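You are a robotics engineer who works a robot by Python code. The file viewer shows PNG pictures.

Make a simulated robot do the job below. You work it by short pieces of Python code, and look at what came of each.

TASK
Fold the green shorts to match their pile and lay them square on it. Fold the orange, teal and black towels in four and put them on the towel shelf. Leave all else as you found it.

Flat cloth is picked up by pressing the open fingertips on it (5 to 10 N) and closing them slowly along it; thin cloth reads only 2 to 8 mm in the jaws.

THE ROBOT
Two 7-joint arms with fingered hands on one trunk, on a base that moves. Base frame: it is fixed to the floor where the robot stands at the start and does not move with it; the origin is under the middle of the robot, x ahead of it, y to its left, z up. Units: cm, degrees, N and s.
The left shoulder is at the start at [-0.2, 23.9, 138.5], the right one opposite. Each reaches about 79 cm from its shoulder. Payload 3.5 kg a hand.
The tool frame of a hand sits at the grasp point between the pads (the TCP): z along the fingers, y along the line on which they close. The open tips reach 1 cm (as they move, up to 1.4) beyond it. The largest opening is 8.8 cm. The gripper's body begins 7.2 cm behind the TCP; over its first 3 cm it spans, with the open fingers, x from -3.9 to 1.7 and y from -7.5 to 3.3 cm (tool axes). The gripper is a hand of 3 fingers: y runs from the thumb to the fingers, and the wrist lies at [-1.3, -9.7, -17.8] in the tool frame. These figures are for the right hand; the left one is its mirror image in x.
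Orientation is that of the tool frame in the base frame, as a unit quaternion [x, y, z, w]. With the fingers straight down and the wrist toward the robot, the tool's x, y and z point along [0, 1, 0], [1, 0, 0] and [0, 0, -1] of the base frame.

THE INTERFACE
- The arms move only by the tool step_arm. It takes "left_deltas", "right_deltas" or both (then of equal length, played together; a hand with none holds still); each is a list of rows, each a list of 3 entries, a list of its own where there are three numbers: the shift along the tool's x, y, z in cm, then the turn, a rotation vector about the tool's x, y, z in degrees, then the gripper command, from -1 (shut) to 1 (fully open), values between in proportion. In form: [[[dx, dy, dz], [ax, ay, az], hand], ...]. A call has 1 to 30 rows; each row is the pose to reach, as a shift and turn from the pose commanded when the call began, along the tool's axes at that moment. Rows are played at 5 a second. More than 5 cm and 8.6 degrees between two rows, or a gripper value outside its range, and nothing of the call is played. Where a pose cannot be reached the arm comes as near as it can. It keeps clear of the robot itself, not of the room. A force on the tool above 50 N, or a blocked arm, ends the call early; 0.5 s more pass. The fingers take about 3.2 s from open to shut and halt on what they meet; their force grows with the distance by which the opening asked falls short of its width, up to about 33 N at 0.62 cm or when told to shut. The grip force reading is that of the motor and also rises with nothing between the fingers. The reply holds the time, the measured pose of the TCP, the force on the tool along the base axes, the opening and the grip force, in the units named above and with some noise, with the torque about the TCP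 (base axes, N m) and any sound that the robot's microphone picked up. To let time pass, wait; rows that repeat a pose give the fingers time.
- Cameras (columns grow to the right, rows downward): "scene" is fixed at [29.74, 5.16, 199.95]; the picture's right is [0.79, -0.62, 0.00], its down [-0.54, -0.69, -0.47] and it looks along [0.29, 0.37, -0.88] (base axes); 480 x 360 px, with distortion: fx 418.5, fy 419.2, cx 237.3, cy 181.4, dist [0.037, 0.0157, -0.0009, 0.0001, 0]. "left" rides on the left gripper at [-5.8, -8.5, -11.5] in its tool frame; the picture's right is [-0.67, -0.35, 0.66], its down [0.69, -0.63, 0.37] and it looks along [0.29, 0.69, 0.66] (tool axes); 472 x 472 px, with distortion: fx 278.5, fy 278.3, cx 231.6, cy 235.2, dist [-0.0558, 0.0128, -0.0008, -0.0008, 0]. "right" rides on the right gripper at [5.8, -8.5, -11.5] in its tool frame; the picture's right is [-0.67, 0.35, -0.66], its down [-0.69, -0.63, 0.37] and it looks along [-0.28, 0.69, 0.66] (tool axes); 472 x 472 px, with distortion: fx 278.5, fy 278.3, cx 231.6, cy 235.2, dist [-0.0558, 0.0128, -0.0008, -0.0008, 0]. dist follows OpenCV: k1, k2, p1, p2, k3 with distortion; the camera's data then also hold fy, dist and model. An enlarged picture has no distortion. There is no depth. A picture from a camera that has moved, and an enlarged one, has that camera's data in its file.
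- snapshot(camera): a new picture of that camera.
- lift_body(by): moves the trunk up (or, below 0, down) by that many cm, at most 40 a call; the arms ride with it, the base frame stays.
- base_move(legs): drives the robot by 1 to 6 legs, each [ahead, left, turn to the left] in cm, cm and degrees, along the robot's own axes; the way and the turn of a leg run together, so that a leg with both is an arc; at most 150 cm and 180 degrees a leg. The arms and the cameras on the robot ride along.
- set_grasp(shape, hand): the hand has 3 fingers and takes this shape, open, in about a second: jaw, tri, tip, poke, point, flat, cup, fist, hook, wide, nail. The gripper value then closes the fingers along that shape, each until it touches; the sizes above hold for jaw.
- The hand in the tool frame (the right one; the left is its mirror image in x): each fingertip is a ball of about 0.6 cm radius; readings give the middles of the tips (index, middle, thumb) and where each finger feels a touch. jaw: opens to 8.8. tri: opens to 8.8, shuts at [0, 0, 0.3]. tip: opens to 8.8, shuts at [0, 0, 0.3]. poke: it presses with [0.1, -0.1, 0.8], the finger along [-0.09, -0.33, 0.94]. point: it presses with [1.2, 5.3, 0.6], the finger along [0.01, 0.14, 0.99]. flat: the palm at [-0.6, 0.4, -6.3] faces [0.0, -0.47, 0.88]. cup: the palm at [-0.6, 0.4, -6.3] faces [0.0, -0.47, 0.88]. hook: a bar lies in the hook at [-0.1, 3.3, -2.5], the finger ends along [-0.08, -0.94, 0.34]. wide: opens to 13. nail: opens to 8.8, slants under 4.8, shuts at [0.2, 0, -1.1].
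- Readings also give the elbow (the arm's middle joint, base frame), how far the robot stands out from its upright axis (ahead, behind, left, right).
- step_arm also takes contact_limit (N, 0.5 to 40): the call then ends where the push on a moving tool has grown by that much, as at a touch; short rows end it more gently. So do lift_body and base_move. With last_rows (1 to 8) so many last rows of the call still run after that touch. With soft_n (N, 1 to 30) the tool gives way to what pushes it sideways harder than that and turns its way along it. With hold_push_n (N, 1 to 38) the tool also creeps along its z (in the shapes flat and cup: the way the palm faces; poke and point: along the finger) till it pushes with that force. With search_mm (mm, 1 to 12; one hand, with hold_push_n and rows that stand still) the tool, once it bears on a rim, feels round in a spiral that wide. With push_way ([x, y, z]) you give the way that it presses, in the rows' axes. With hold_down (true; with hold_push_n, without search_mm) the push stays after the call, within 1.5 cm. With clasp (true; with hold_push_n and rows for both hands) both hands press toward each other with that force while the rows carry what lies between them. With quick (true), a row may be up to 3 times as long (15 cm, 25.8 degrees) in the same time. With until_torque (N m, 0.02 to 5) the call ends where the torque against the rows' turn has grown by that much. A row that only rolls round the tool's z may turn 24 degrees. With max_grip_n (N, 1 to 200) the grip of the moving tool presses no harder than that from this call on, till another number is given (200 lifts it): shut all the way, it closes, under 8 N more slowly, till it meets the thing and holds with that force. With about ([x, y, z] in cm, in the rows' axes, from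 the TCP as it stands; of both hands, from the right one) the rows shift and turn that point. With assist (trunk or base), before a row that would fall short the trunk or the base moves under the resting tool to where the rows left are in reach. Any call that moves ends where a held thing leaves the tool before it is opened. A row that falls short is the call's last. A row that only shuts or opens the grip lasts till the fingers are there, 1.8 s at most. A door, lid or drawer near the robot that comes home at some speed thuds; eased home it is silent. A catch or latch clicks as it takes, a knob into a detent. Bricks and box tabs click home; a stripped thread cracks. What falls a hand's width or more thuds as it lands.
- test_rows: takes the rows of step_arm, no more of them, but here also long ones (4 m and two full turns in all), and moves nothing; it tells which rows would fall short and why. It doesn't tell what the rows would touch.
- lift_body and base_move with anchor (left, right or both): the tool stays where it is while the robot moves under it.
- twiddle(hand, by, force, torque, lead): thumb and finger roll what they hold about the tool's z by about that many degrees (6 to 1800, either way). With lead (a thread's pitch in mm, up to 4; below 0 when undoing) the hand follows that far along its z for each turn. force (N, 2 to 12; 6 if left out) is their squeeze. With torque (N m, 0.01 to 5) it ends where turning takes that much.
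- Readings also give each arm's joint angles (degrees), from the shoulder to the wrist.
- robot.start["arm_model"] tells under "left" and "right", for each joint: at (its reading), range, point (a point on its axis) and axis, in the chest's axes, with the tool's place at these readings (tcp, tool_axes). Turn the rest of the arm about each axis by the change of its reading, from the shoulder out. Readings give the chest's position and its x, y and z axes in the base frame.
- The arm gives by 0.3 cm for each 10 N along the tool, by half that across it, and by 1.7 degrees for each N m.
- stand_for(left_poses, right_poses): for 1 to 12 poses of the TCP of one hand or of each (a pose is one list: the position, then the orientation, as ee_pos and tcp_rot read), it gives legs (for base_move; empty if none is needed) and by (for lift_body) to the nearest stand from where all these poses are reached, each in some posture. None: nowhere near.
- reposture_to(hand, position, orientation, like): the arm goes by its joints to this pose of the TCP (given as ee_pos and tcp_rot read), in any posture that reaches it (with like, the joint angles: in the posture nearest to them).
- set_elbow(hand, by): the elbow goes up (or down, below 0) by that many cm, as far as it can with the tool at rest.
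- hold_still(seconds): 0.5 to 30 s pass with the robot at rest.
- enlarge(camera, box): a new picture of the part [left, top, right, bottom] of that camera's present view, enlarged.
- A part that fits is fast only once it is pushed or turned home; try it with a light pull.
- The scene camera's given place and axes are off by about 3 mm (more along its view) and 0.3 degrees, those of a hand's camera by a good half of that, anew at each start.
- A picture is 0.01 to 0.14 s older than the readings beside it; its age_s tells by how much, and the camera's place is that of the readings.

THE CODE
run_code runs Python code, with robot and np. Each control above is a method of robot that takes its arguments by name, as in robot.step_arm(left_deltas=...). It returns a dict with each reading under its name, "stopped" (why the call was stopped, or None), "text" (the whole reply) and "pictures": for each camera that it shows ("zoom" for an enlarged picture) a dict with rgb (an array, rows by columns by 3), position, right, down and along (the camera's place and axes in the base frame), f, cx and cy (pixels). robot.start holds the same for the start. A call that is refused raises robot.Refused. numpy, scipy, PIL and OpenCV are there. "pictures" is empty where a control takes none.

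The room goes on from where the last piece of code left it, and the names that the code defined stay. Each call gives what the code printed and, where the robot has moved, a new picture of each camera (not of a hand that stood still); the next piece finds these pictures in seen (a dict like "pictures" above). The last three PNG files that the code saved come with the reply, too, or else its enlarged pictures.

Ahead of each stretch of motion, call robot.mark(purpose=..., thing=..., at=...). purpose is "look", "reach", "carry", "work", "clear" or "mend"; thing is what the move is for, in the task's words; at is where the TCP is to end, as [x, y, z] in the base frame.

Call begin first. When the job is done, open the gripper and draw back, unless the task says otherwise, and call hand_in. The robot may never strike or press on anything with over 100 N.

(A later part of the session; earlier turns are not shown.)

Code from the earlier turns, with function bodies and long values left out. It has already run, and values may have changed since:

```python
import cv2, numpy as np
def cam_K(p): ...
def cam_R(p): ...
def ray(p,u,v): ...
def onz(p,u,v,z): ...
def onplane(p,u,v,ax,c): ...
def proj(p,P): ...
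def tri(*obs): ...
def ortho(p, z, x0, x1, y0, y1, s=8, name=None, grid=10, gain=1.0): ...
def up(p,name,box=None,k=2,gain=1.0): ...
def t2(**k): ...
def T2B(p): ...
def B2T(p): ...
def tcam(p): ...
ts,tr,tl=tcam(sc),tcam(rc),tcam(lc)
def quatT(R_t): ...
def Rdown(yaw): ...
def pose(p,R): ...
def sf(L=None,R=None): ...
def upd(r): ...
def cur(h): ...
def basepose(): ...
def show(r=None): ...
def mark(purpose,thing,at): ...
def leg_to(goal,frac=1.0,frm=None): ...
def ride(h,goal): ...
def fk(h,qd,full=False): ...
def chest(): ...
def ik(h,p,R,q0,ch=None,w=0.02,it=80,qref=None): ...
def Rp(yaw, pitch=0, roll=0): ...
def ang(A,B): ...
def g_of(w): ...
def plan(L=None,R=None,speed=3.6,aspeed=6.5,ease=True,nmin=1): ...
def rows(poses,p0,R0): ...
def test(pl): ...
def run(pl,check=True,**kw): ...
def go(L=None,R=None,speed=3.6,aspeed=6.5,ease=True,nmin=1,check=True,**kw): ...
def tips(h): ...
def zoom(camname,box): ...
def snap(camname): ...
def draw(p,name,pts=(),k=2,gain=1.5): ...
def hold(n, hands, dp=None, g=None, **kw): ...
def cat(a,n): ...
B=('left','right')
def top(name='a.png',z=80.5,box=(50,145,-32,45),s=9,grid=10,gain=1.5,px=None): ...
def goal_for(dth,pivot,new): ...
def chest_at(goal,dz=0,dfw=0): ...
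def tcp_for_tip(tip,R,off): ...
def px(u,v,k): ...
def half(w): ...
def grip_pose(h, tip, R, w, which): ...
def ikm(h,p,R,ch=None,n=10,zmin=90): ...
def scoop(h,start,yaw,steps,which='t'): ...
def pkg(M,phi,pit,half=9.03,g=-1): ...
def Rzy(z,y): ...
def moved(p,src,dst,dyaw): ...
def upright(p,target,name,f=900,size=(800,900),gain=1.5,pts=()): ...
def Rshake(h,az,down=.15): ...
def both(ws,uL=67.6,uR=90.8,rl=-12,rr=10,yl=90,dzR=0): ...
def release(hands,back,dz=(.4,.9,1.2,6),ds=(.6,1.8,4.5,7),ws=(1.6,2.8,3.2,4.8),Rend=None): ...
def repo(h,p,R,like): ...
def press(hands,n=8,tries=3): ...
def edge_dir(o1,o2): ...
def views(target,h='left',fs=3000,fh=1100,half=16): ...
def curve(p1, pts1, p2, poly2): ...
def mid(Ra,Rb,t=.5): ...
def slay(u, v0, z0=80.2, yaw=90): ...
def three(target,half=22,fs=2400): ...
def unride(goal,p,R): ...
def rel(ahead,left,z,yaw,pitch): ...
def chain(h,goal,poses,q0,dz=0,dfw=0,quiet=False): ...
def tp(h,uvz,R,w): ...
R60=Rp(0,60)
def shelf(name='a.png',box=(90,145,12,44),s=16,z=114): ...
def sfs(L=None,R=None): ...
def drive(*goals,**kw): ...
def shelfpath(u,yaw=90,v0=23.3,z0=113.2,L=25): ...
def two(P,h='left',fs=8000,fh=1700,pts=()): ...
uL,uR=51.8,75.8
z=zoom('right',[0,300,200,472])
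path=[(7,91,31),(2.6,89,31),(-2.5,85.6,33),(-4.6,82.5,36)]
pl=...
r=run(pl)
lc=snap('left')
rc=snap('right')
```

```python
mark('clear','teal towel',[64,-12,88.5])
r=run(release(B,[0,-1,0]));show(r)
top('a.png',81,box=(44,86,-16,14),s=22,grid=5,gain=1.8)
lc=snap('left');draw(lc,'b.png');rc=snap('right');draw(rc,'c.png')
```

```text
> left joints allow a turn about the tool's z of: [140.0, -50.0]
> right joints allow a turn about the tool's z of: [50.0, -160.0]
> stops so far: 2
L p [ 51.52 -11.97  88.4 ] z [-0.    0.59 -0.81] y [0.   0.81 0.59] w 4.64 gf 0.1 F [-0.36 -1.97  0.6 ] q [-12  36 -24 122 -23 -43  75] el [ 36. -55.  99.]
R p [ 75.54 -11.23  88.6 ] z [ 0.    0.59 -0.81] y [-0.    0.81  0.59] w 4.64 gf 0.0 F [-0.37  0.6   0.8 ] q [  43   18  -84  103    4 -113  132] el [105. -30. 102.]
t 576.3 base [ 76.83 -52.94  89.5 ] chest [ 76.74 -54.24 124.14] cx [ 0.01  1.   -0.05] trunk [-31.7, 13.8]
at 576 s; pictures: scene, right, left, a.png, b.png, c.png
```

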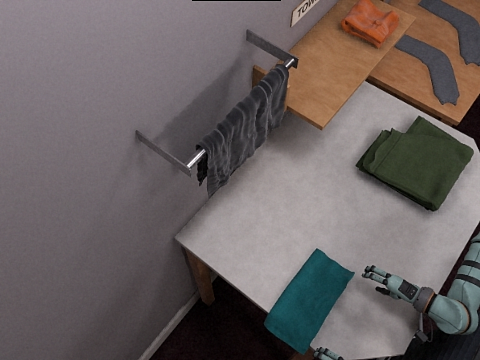

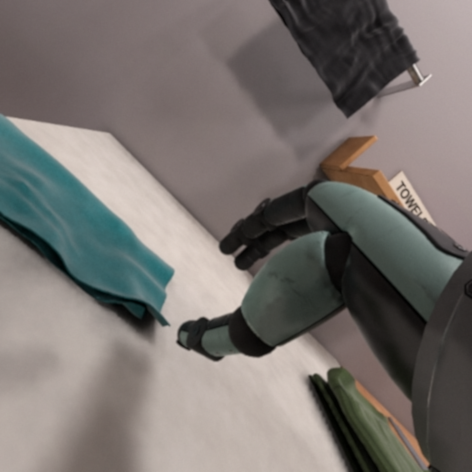

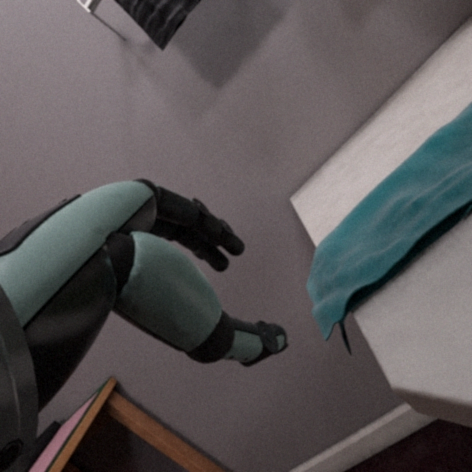

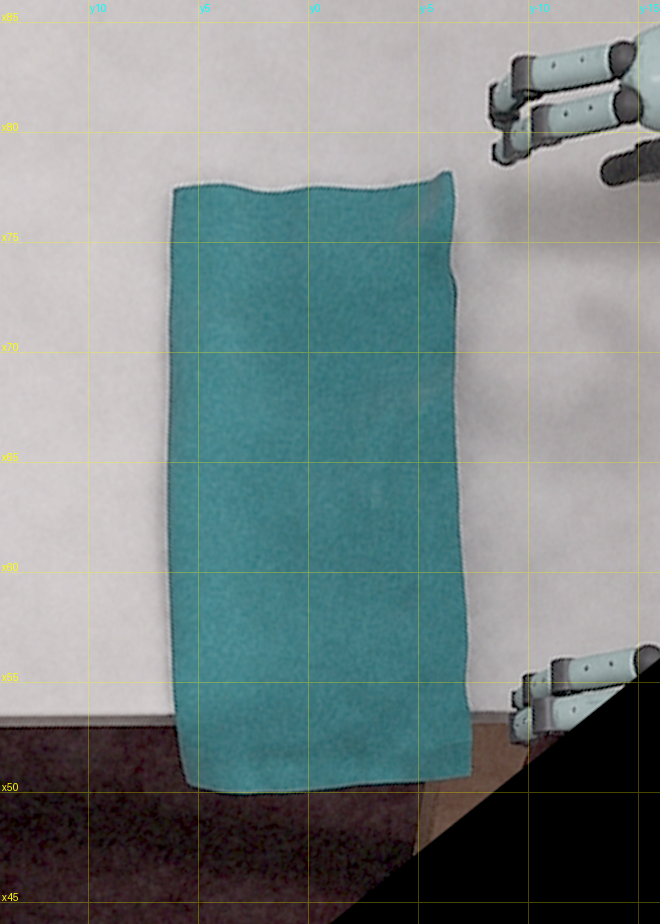

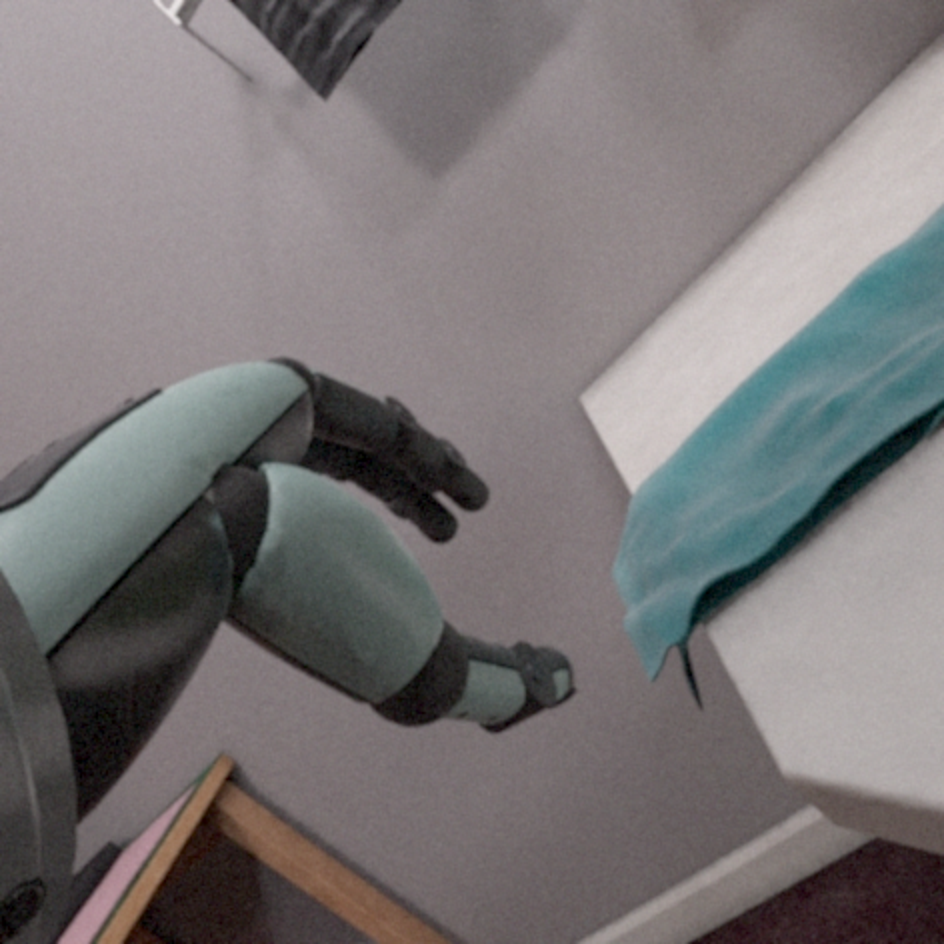

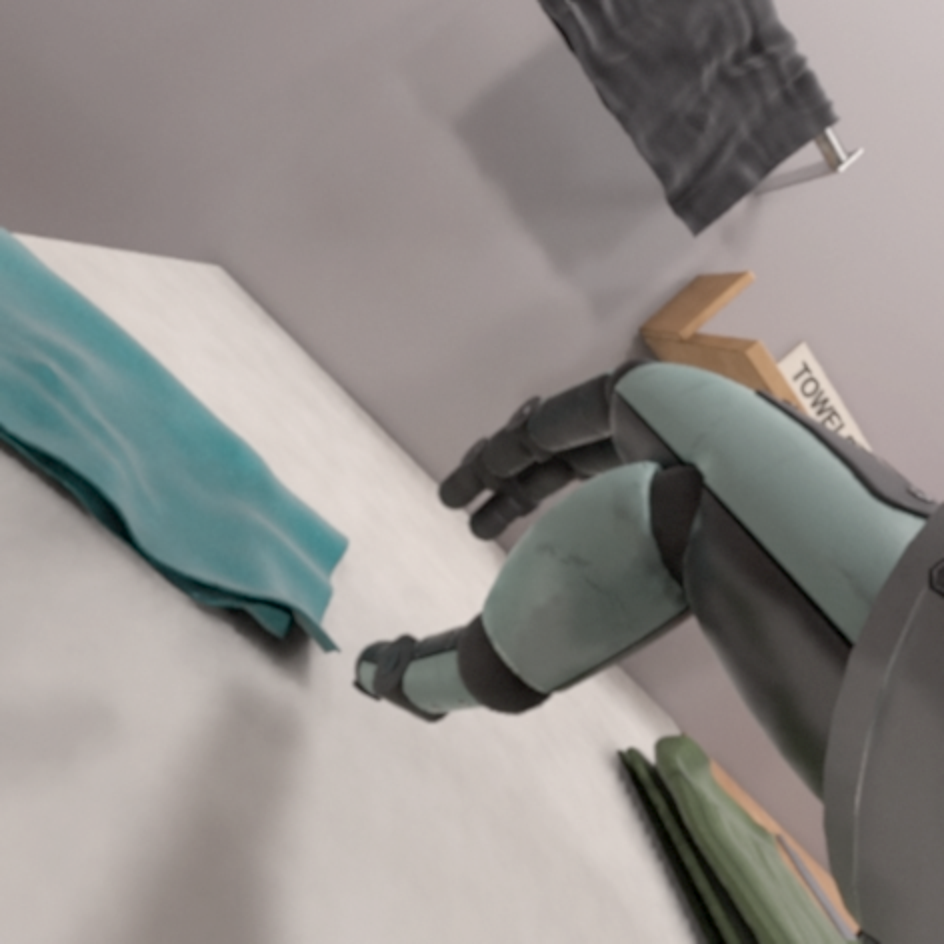

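```python
pk=rel(42,-22,102,0,34) if callable(rel) else None
print(type(rel))
```

```text
<class 'function'>
at 576 s; pictures: none, as the robot has not moved
```

```python
mark('clear','teal towel',pk[0])
r=go(R=[(pk[0],pk[1],None)])
vs=-0.5
mark('reach','teal towel',[45,vs,85])
r=drive([60,-54,74],[47.5,-48,60])
q=chain('left',basepose(),[([45,vs,85],Rp(3,54))],[8,60,-45,85,-7,54,23])
r=repo('left',np.array([45,vs,85]),Rp(3,54),q);show(r)
lc=snap('left');ul=upright(lc,[52,vs,79.5],'b.png',f=1400,size=(1000,600),gain=2.2)
```

```text
> right joints allow a turn about the tool's z of: [100.0, -100.0]
> stops so far: 2
L p [44.07 -0.12 88.37] z [ 0.28  0.52 -0.81] y [0.38 0.71 0.59] w 4.64 gf 0.0 F [-1.13 -2.2   1.1 ] q [-12  36 -23 121 -23 -42  75] el [ 10. -31.  99.]
R p [ 86.4  -21.88 101.92] z [ 0.27  0.49 -0.83] y [0.4  0.73 0.56] w 4.67 gf 0.0 F [ 0.61 -0.04  0.8 ] q [ 46  74 -75 144  14 -94 128] el [100. -57. 119.]
t 582.1 base [ 47.14 -48.42  61.4 ] chest [ 46.26 -49.29 124.19] cx [ 0.48  0.88 -0.05] trunk [-31.7, 13.7]
> stops so far: 2
   [45.  -0.5 85. ] [ 14.  56. -48.  76. -11.  61.  23.] 0.0 0.0 el [ 10. -17. 106.]
repo [ 14.  56. -48.  76. -11.  61.  23.] 0.0 0.0 [ 10. -17. 106.]
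L p [44.98 -0.48 85.  ] z [ 0.81  0.04 -0.59] y [0.59 0.03 0.81] w 4.64 gf 0.1 F [ 0.68 -3.24  1.  ] q [ 14  56 -48  77 -11  61  23] el [ 10. -17. 106.]
R p [ 86.52 -21.97 101.9 ] z [ 0.27  0.49 -0.83] y [0.4  0.73 0.56] w 4.67 gf 0.0 F [-0.4   0.92  0.8 ] q [ 46  75 -75 144  14 -94 128] el [100. -57. 119.]
t 584.2 base [ 47.16 -48.44  61.4 ] chest [ 46.45 -49.32 124.12] cx [ 0.48  0.88 -0.05] trunk [-31.7, 13.7]
at 584 s; pictures: scene, right, left, b.png
```

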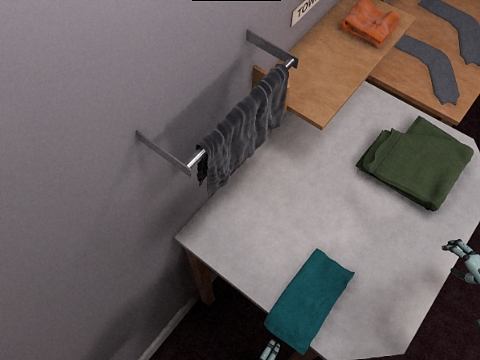

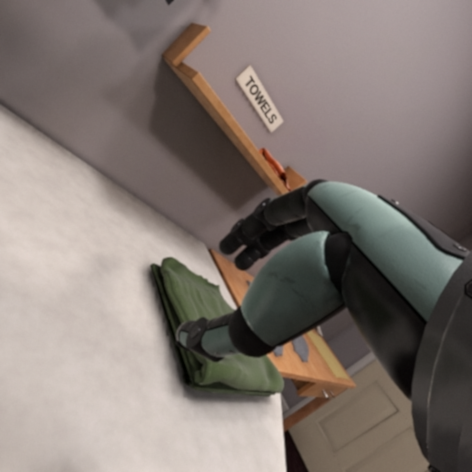

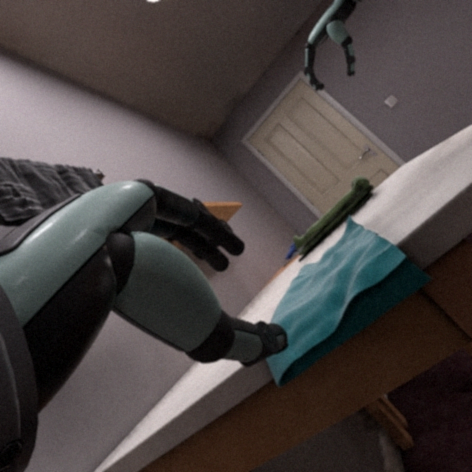

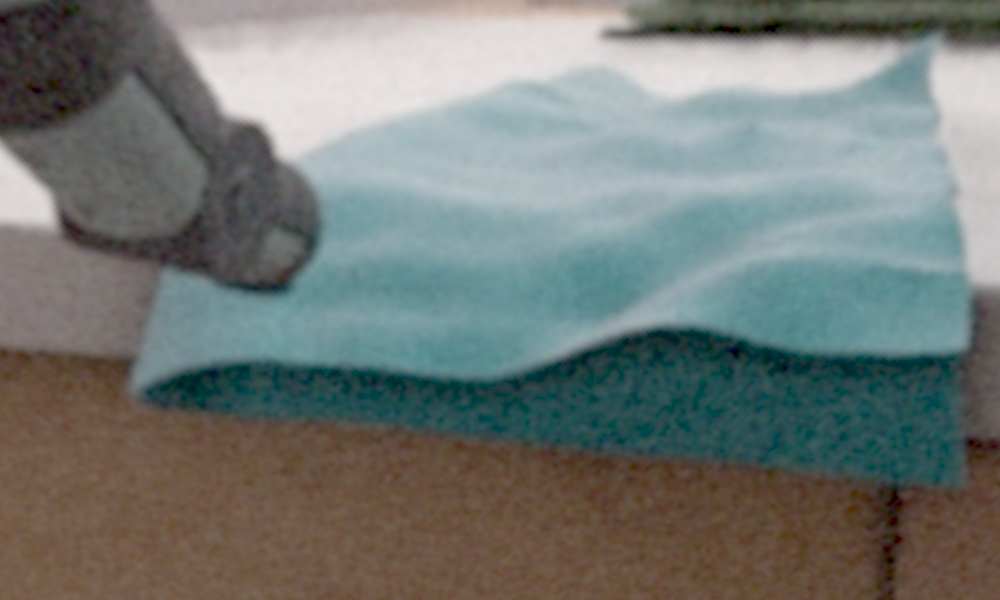

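```python
for q in ((530,443),(962,486),(140,402),(500,380)): print([onplane(ul,*q,0,u).round(1).tolist() for u in (50.5,51.3,52.1)])
zl=onplane(ul,530,443,0,51.6)[2]-1.25;print(zl)
mark('reach','teal towel',[53,vs,81.5])
W=[tp('left',[47,vs,zl+1.5],Rp(0,58),5.8),tp('left',[50,vs,zl],R60,5.8),tp('left',[52.35,vs,zl+.2],R60,5.8),tp('left',[52.45,vs,79],R60,4.2),tp('left',[52.45,vs,80.7],R60,3.0),tp('left',[52.6,vs,81.1],R60,2.6)]
pl=plan(L=W,speed=1.3);print(test(pl),len(pl['left']))
r=run(pl,contact_limit=12);show(r);print(tips('left'))
lc=snap('left');ul=upright(lc,[53,vs,81],'b.png',f=1100,size=(1000,700),gain=2.2)
top('a.png',81,box=(44,66,-11,11),s=32,grid=5)
```

```text
[[50.5, -1.4, 77.7], [51.3, -1.2, 77.4], [52.1, -1.0, 77.1]]
[[50.5, -7.7, 77.7], [51.3, -7.8, 77.4], [52.1, -7.8, 77.1]]
[[50.5, 5.3, 77.7], [51.3, 5.8, 77.4], [52.1, 6.3, 77.1]]
[[50.5, -1.0, 78.6], [51.3, -0.7, 78.4], [52.1, -0.5, 78.1]]
76.00671082902613
every row is in reach 13
> left joints allow a turn about the tool's z of: [210.0, -150.0]
> stops so far: 2
L p [53.4  -0.48 82.94] z [ 0.86 -0.   -0.5 ] y [0.5  0.   0.86] w 2.87 gf 7.9 F [ 0.77 -1.1   1.1 ] q [ 22  41 -50  61 -16  68  20] el [ 18. -16. 102.]
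R p [ 86.57 -21.98 101.9 ] z [ 0.27  0.49 -0.83] y [0.4  0.73 0.56] w 4.67 gf 0.1 F [-0.23  0.77  0.9 ] q [ 46  75 -75 144  14 -94 128] el [100. -57. 119.]
t 590.7 base [ 47.16 -48.44  61.4 ] chest [ 46.5  -49.32 124.12] cx [ 0.48  0.88 -0.05] trunk [-31.7, 13.7]
[[54.43 -0.97 84.32]
 [54.65  0.38 84.5 ]
 [52.67 -0.56 81.19]]
at 591 s; pictures: scene, left, b.png, a.png
```

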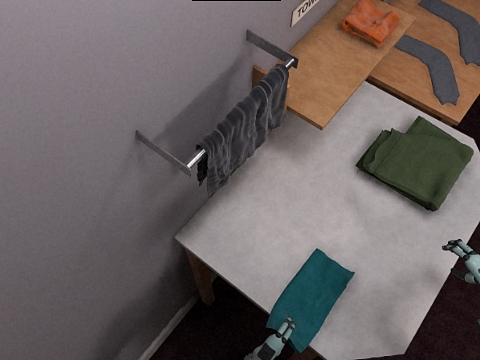

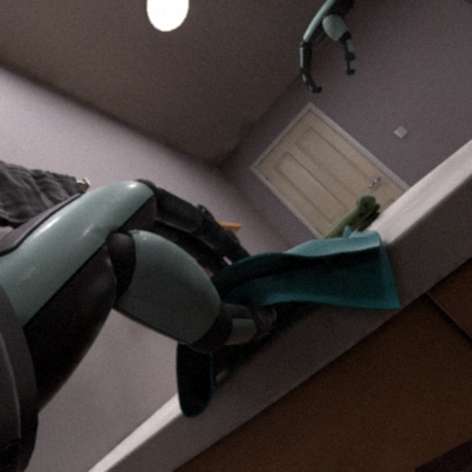

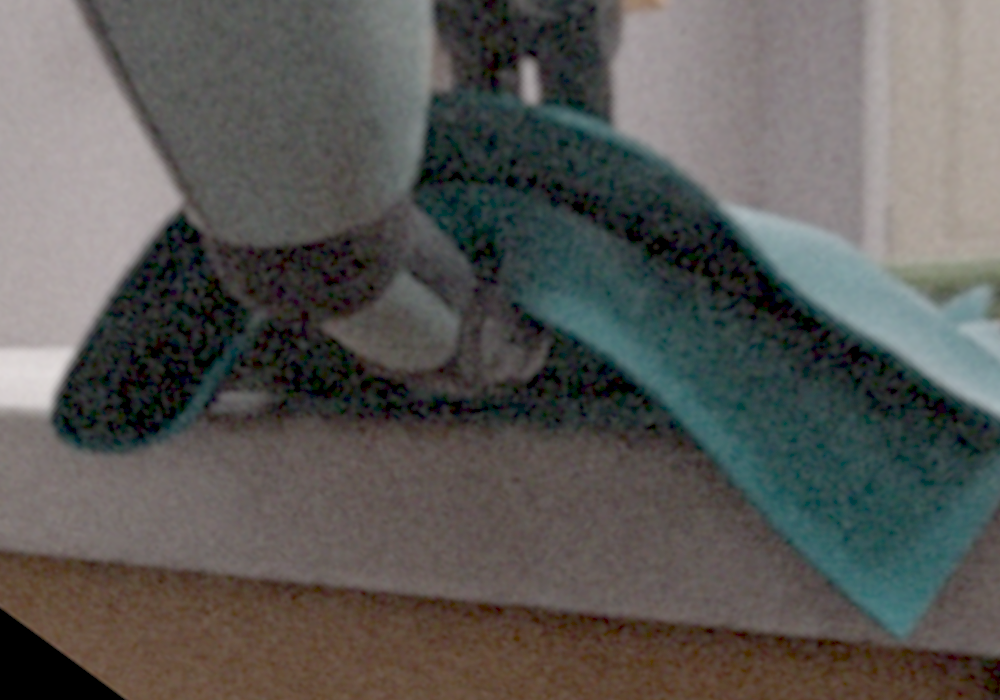

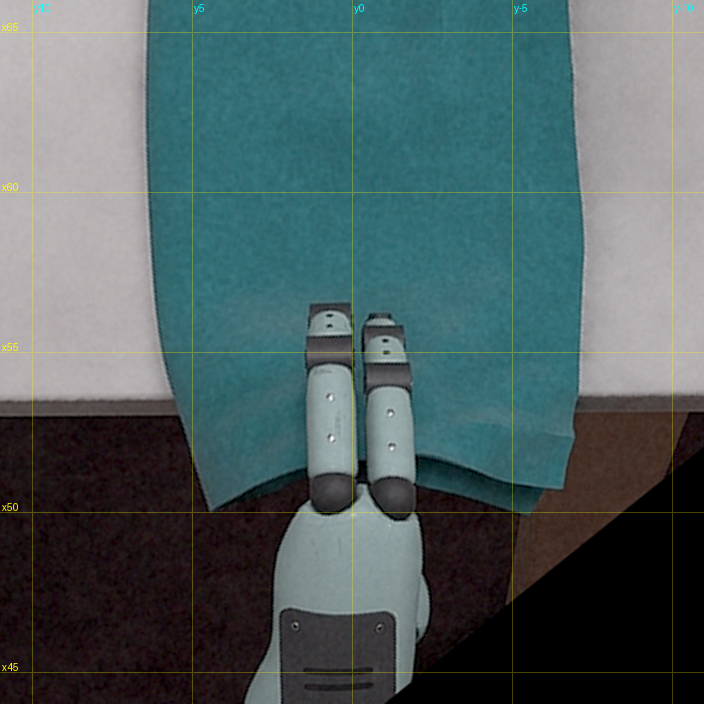

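```python
th=np.array(tips('left')[2])
mark('work','teal towel',th)
k=[tp('left',th+np.array([.2,0,.3])*s,R60,2.6*(1-s)) for s in np.linspace(1/6,1,6)]
r=run({'left':k+[k[-1]]*4},max_grip_n=14);show(r)
mark('carry','teal towel',[66,9,127.5])
pl=plan(L=[([53.5,vs,88],Rp(0,55),None),([58,vs,100],Rp(8,42),None),([63,2,110],Rp(35,30),None),([66,9,114.5],Rp(90,28),None)],speed=2.6,aspeed=6)
print(test(pl))
r=run(pl);show(r)
r=upd(robot.lift_body(by=13));show(r)
us,lc,rc=three([66,9,115])
```

```text
> left joints allow a turn about the tool's z of: [200.0, -150.0]
> stops so far: 2
L p [52.94 -0.61 82.19] z [ 0.87  0.   -0.5 ] y [ 0.5  -0.    0.87] w 0.0 gf 14.0 F [ 1.56 -0.78  1.2 ] q [ 22  40 -51  59 -17  70  19] el [ 18. -16. 102.]
R p [ 86.56 -21.99 101.9 ] z [ 0.27  0.49 -0.83] y [0.4  0.73 0.56] w 4.67 gf 0.1 F [-0.23  0.77  0.9 ] q [ 46  75 -75 144  14 -94 128] el [100. -57. 119.]
t 593.3 base [ 47.16 -48.44  61.4 ] chest [ 46.5  -49.32 124.12] cx [ 0.48  0.88 -0.05] trunk [-31.7, 13.7]
every row is in reach
> left joints allow a turn about the tool's z of: [200.0, -60.0]
> stops so far: 2
L p [ 65.89   9.01 114.53] z [-0.    0.47 -0.88] y [0.   0.88 0.47] w 0.0 gf 13.9 F [-0.94 -1.83  0.6 ] q [  71   28  -50   96   58 -139  130] el [ 37.  -5. 117.]
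R p [ 86.63 -22.02 101.88] z [ 0.27  0.49 -0.83] y [0.4  0.73 0.56] w 4.67 gf 0.0 F [-0.03  0.73  0.8 ] q [ 46  75 -75 144  13 -94 128] el [100. -57. 119.]
t 599.0 base [ 47.16 -48.44  61.4 ] chest [ 46.62 -49.3  124.16] cx [ 0.48  0.88 -0.05] trunk [-31.7, 13.7]
L p [ 65.88   8.91 127.44] z [ 0.    0.47 -0.88] y [0.   0.88 0.47] w 0.0 gf 13.9 F [-1.48 -0.17  1.5 ] q [  51   -4  -14   90    0 -115   79] el [ 44. -17. 120.]
R p [ 86.63 -22.05 114.76] z [ 0.27  0.49 -0.83] y [0.4  0.73 0.56] w 4.67 gf 0.0 F [-0.97  0.23  0.7 ] q [  5  45 -26 139  12 -79  78] el [ 89. -64. 115.]
t 601.5 base [ 47.16 -48.44  61.4 ] chest [ 45.86 -50.8  137.3 ] cx [ 0.48  0.88 -0.  ] trunk [-44.7, 0.7]
at 602 s; pictures: scene, right, left, a.png, b.png, c.png
```

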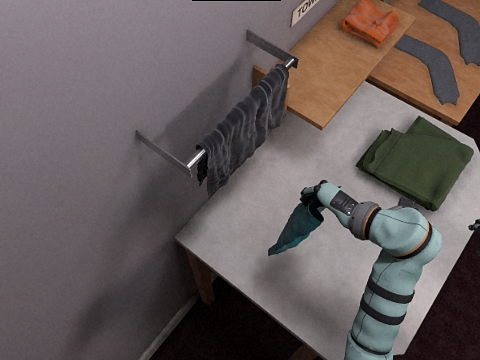

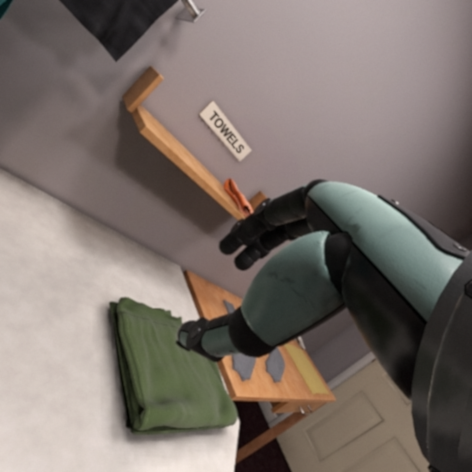

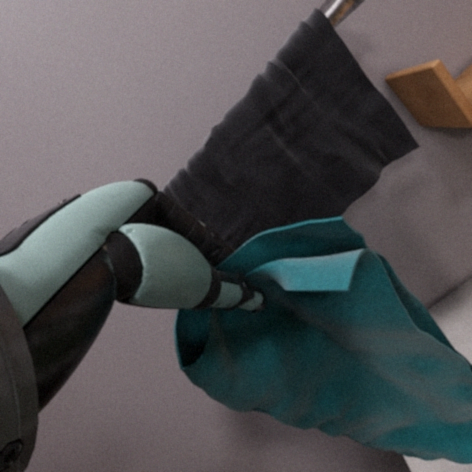

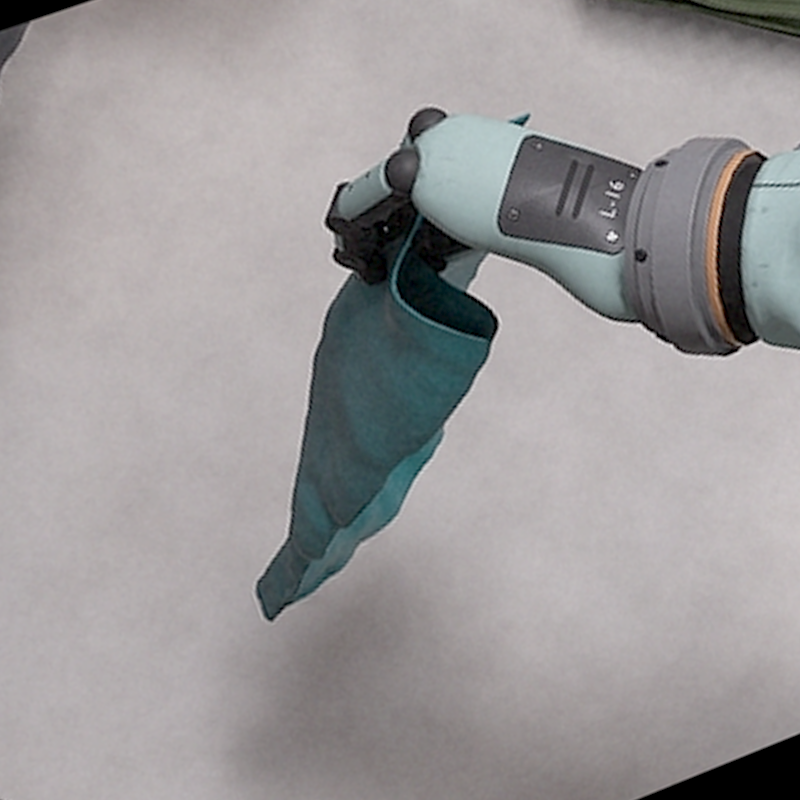

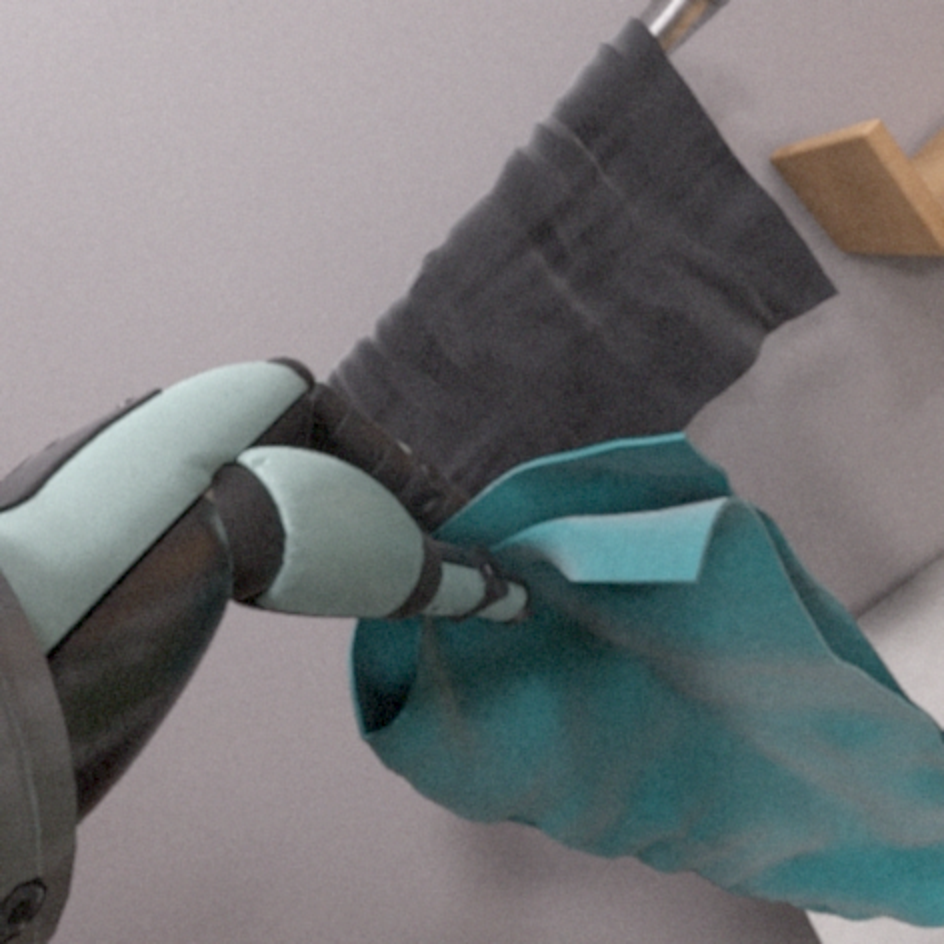

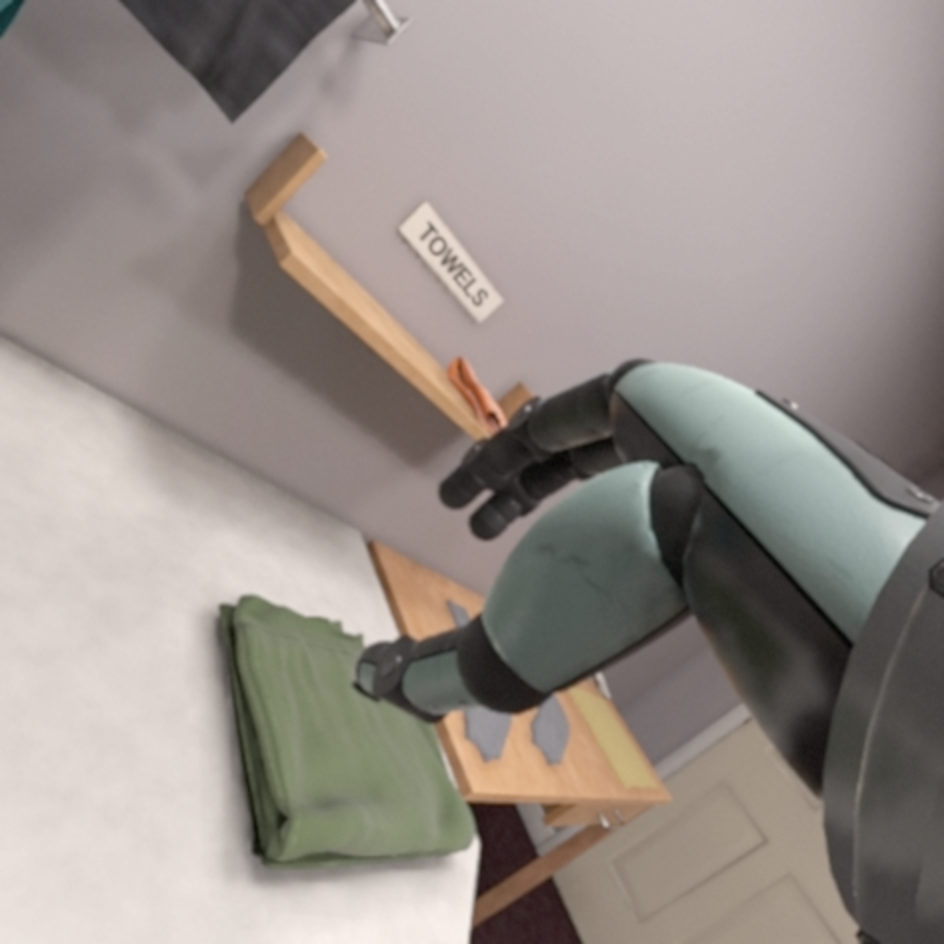

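```python
u0=116.5
mark('carry','teal towel',[u0,10,127.5])
r=drive([53,-56,45],[64.5,-56.5,21],anchor='left')
b=basepose();p,R=cur('left');print(b,p)
```

```text
L p [ 65.74   8.92 127.52] z [ 0.01  0.47 -0.88] y [0.   0.88 0.47] w 0.0 gf 14.5 F [-2.54 -0.33 -0.2 ] q [  14   23   53  138   32 -126   52] el [ 60. -17. 112.]
R p [111.43 -61.47 114.92] z [ 0.52  0.2  -0.83] y [0.77 0.3  0.56] w 4.67 gf 0.1 F [0.65 0.57 1.8 ] q [  5  45 -26 138  12 -79  78] el [ 86. -95. 116.]
t 608.9 base [ 64.61 -56.12  21.4 ] chest [ 61.62 -57.28 137.33] cx [ 0.93  0.36 -0.  ] trunk [-44.8, 0.7]
> stops so far: 2
[ 64.61 -56.12  21.4 ] [ 65.74   8.92 127.52]
at 609 s; pictures: scene, right
```

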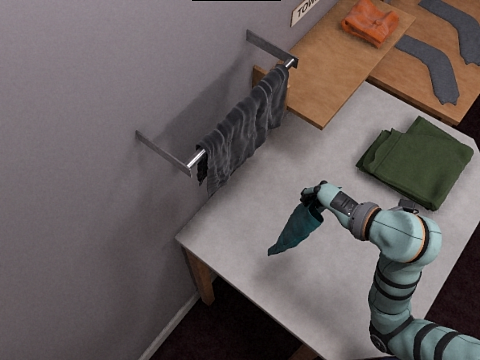

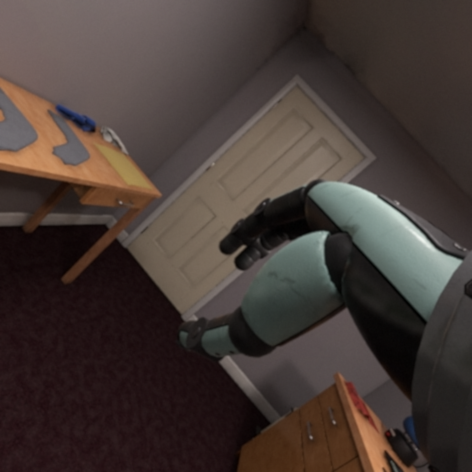

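```python
mark('carry','teal towel',[u0,10,127.5])
r=drive([115.3,-55.6,21.4])
Bk=[([u0,16,127.5],Rp(90,20),None),([u0,25,127.5],Rp(90,20),None),([u0,33,128],Rp(90,22),None),([u0,37.3,128.6],Rp(90,25),None)]
Ck=[([u0,37.8,125.5],Rp(90,30),None),([u0,34.5,123.3],Rp(90,36),None),([u0,29.5,120.2],Rp(90,42),None),([u0,26.4,116.4],Rp(90,46),None)]
print(test(plan(L=Bk+Ck,speed=1.8)))
mark('work','teal towel',[u0,37.3,128.6])
r=go(L=Bk,speed=1.8);show(r)
def shelfview(u,zz=113.5):
    uv=proj(ts,[[u,30,117]])[0];x0=np.clip(uv[0]-62,0,356);y0=np.clip(uv[1]-50,0,260)
    z=zoom('scene',[x0,y0,x0+124,y0+100]);us=upright(z,[u,29,116],'a.png',f=3900,size=(900,800),gain=1.8);lc=snap('left');draw(lc,'b.png',gain=1.9)
    ortho(z,zz,u-15,u+15,15,44,s=26,name='c.png',grid=5,gain=1.8);return us,lc
us,lc=shelfview(u0)
```

```text
L p [116.9    9.43 127.53] z [ 0.01  0.47 -0.88] y [0.01 0.88 0.47] w 0.0 gf 13.5 F [-1.38  1.14 -0.6 ] q [  14   23   53  138   31 -126   52] el [111. -17. 112.]
R p [161.84 -61.41 114.86] z [ 0.52  0.2  -0.83] y [0.78 0.29 0.56] w 4.67 gf 0.1 F [0.33 0.54 2.4 ] q [  5  45 -26 138  12 -79  78] el [136. -95. 116.]
t 612.8 base [114.82 -55.78  20.6 ] chest [112.1  -56.74 137.33] cx [ 0.93  0.36 -0.  ] trunk [-44.8, 0.7]
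> stops so far: 2
every row is in reach
> left joints allow a turn about the tool's z of: [60.0, -60.0]
> stops so far: 2
L p [116.55  37.22 128.63] z [ 0.    0.42 -0.91] y [0.   0.91 0.42] w 0.0 gf 14.0 F [-2.32  1.06  0.  ] q [ 25  62  44  59  24 -73  38] el [108.  -4. 128.]
R p [161.73 -61.32 114.92] z [ 0.52  0.2  -0.83] y [0.78 0.29 0.56] w 4.67 gf 0.1 F [-0.02 -0.51  1.8 ] q [  5  45 -26 139  12 -79  78] el [136. -95. 116.]
t 618.2 base [114.81 -55.78  20.6 ] chest [111.95 -56.6  137.29] cx [ 0.93  0.36 -0.  ] trunk [-44.8, 0.7]
at 618 s; pictures: scene, right, left, a.png, b.png, c.png
```

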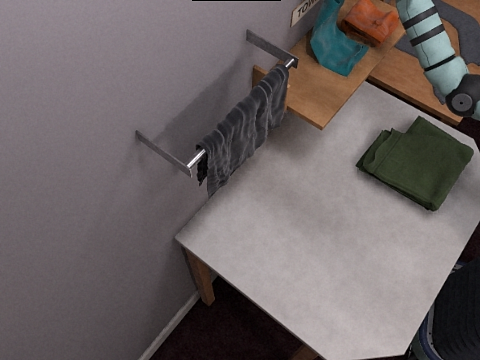

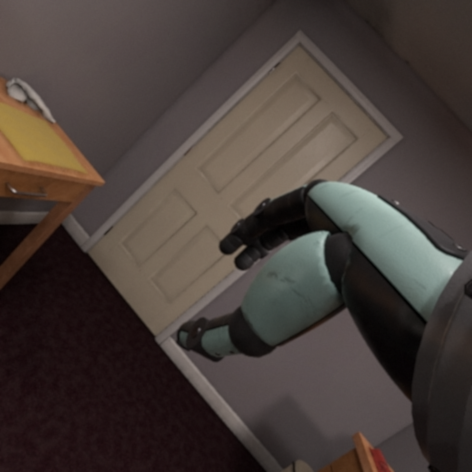

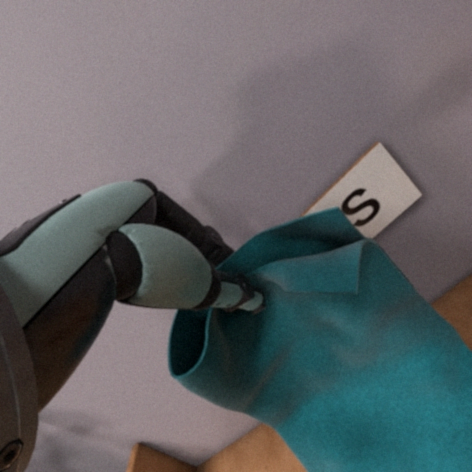

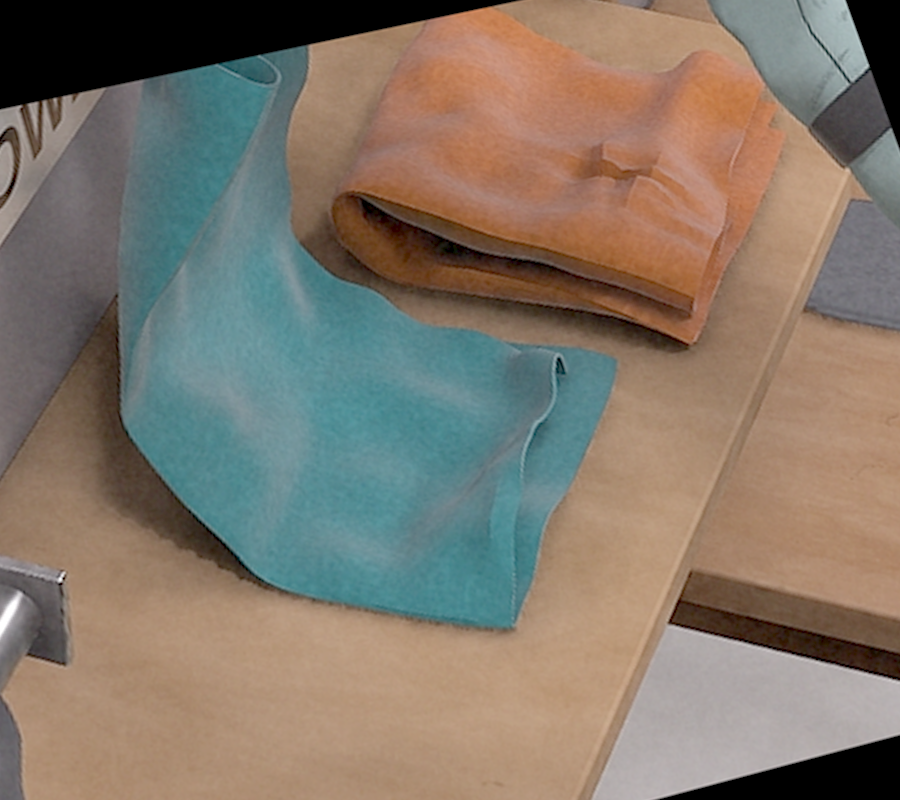

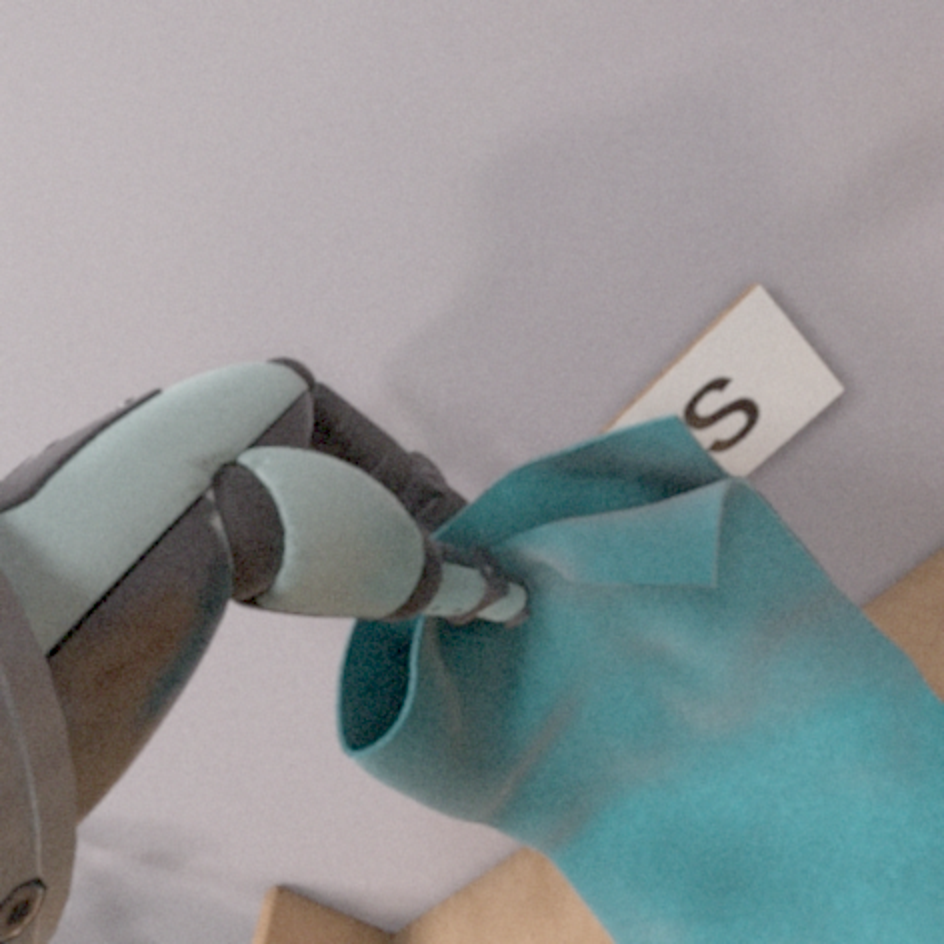

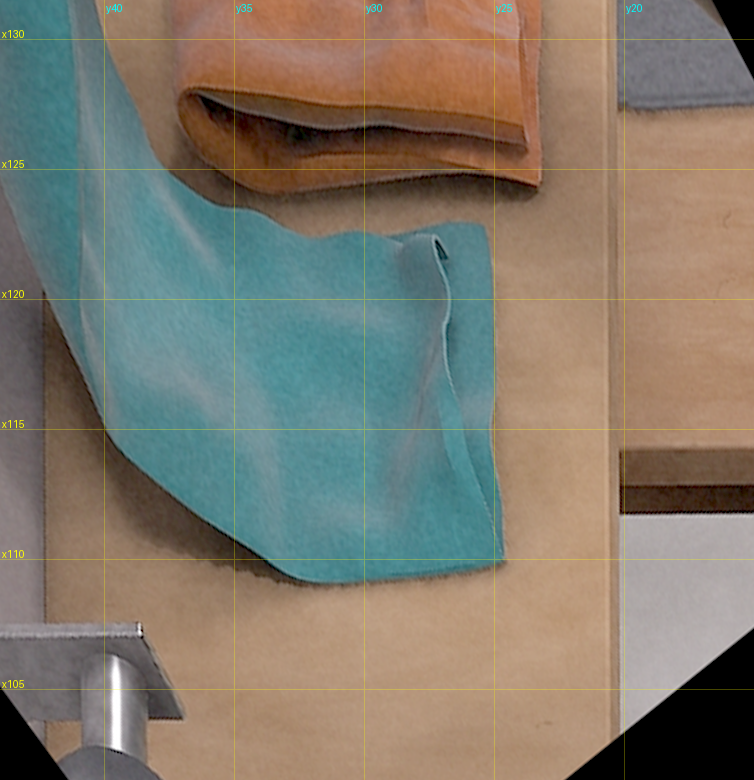

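```python
mark('work','teal towel',[u0,27,117])
Ck=[([u0,38.2,125.5],Rp(90,28),None),([u0,35,123.3],Rp(90,30),None),([u0,30,120.6],Rp(90,31),None),([u0,27,117.6],Rp(90,32),None)]
r=go(L=Ck,speed=1.6);show(r)
us,lc=shelfview(u0,114.5)
```

```text
> left joints allow a turn about the tool's z of: [280.0, -130.0]
> stops so far: 2
L p [116.47  26.89 117.65] z [ 0.    0.52 -0.85] y [-0.    0.85  0.52] w 0.0 gf 14.2 F [-0.95  0.33 -0.8 ] q [  3  36  48  95  13 -72  49] el [103. -13. 114.]
R p [161.7  -61.36 114.92] z [ 0.52  0.2  -0.83] y [0.78 0.29 0.56] w 4.67 gf 0.1 F [ 0.52 -0.84  1.7 ] q [  5  45 -26 139  12 -79  78] el [136. -95. 115.]
t 621.4 base [114.81 -55.78  20.6 ] chest [111.93 -56.66 137.27] cx [ 0.93  0.36 -0.  ] trunk [-44.8, 0.7]
at 621 s; pictures: scene, left, a.png, b.png, c.png
```

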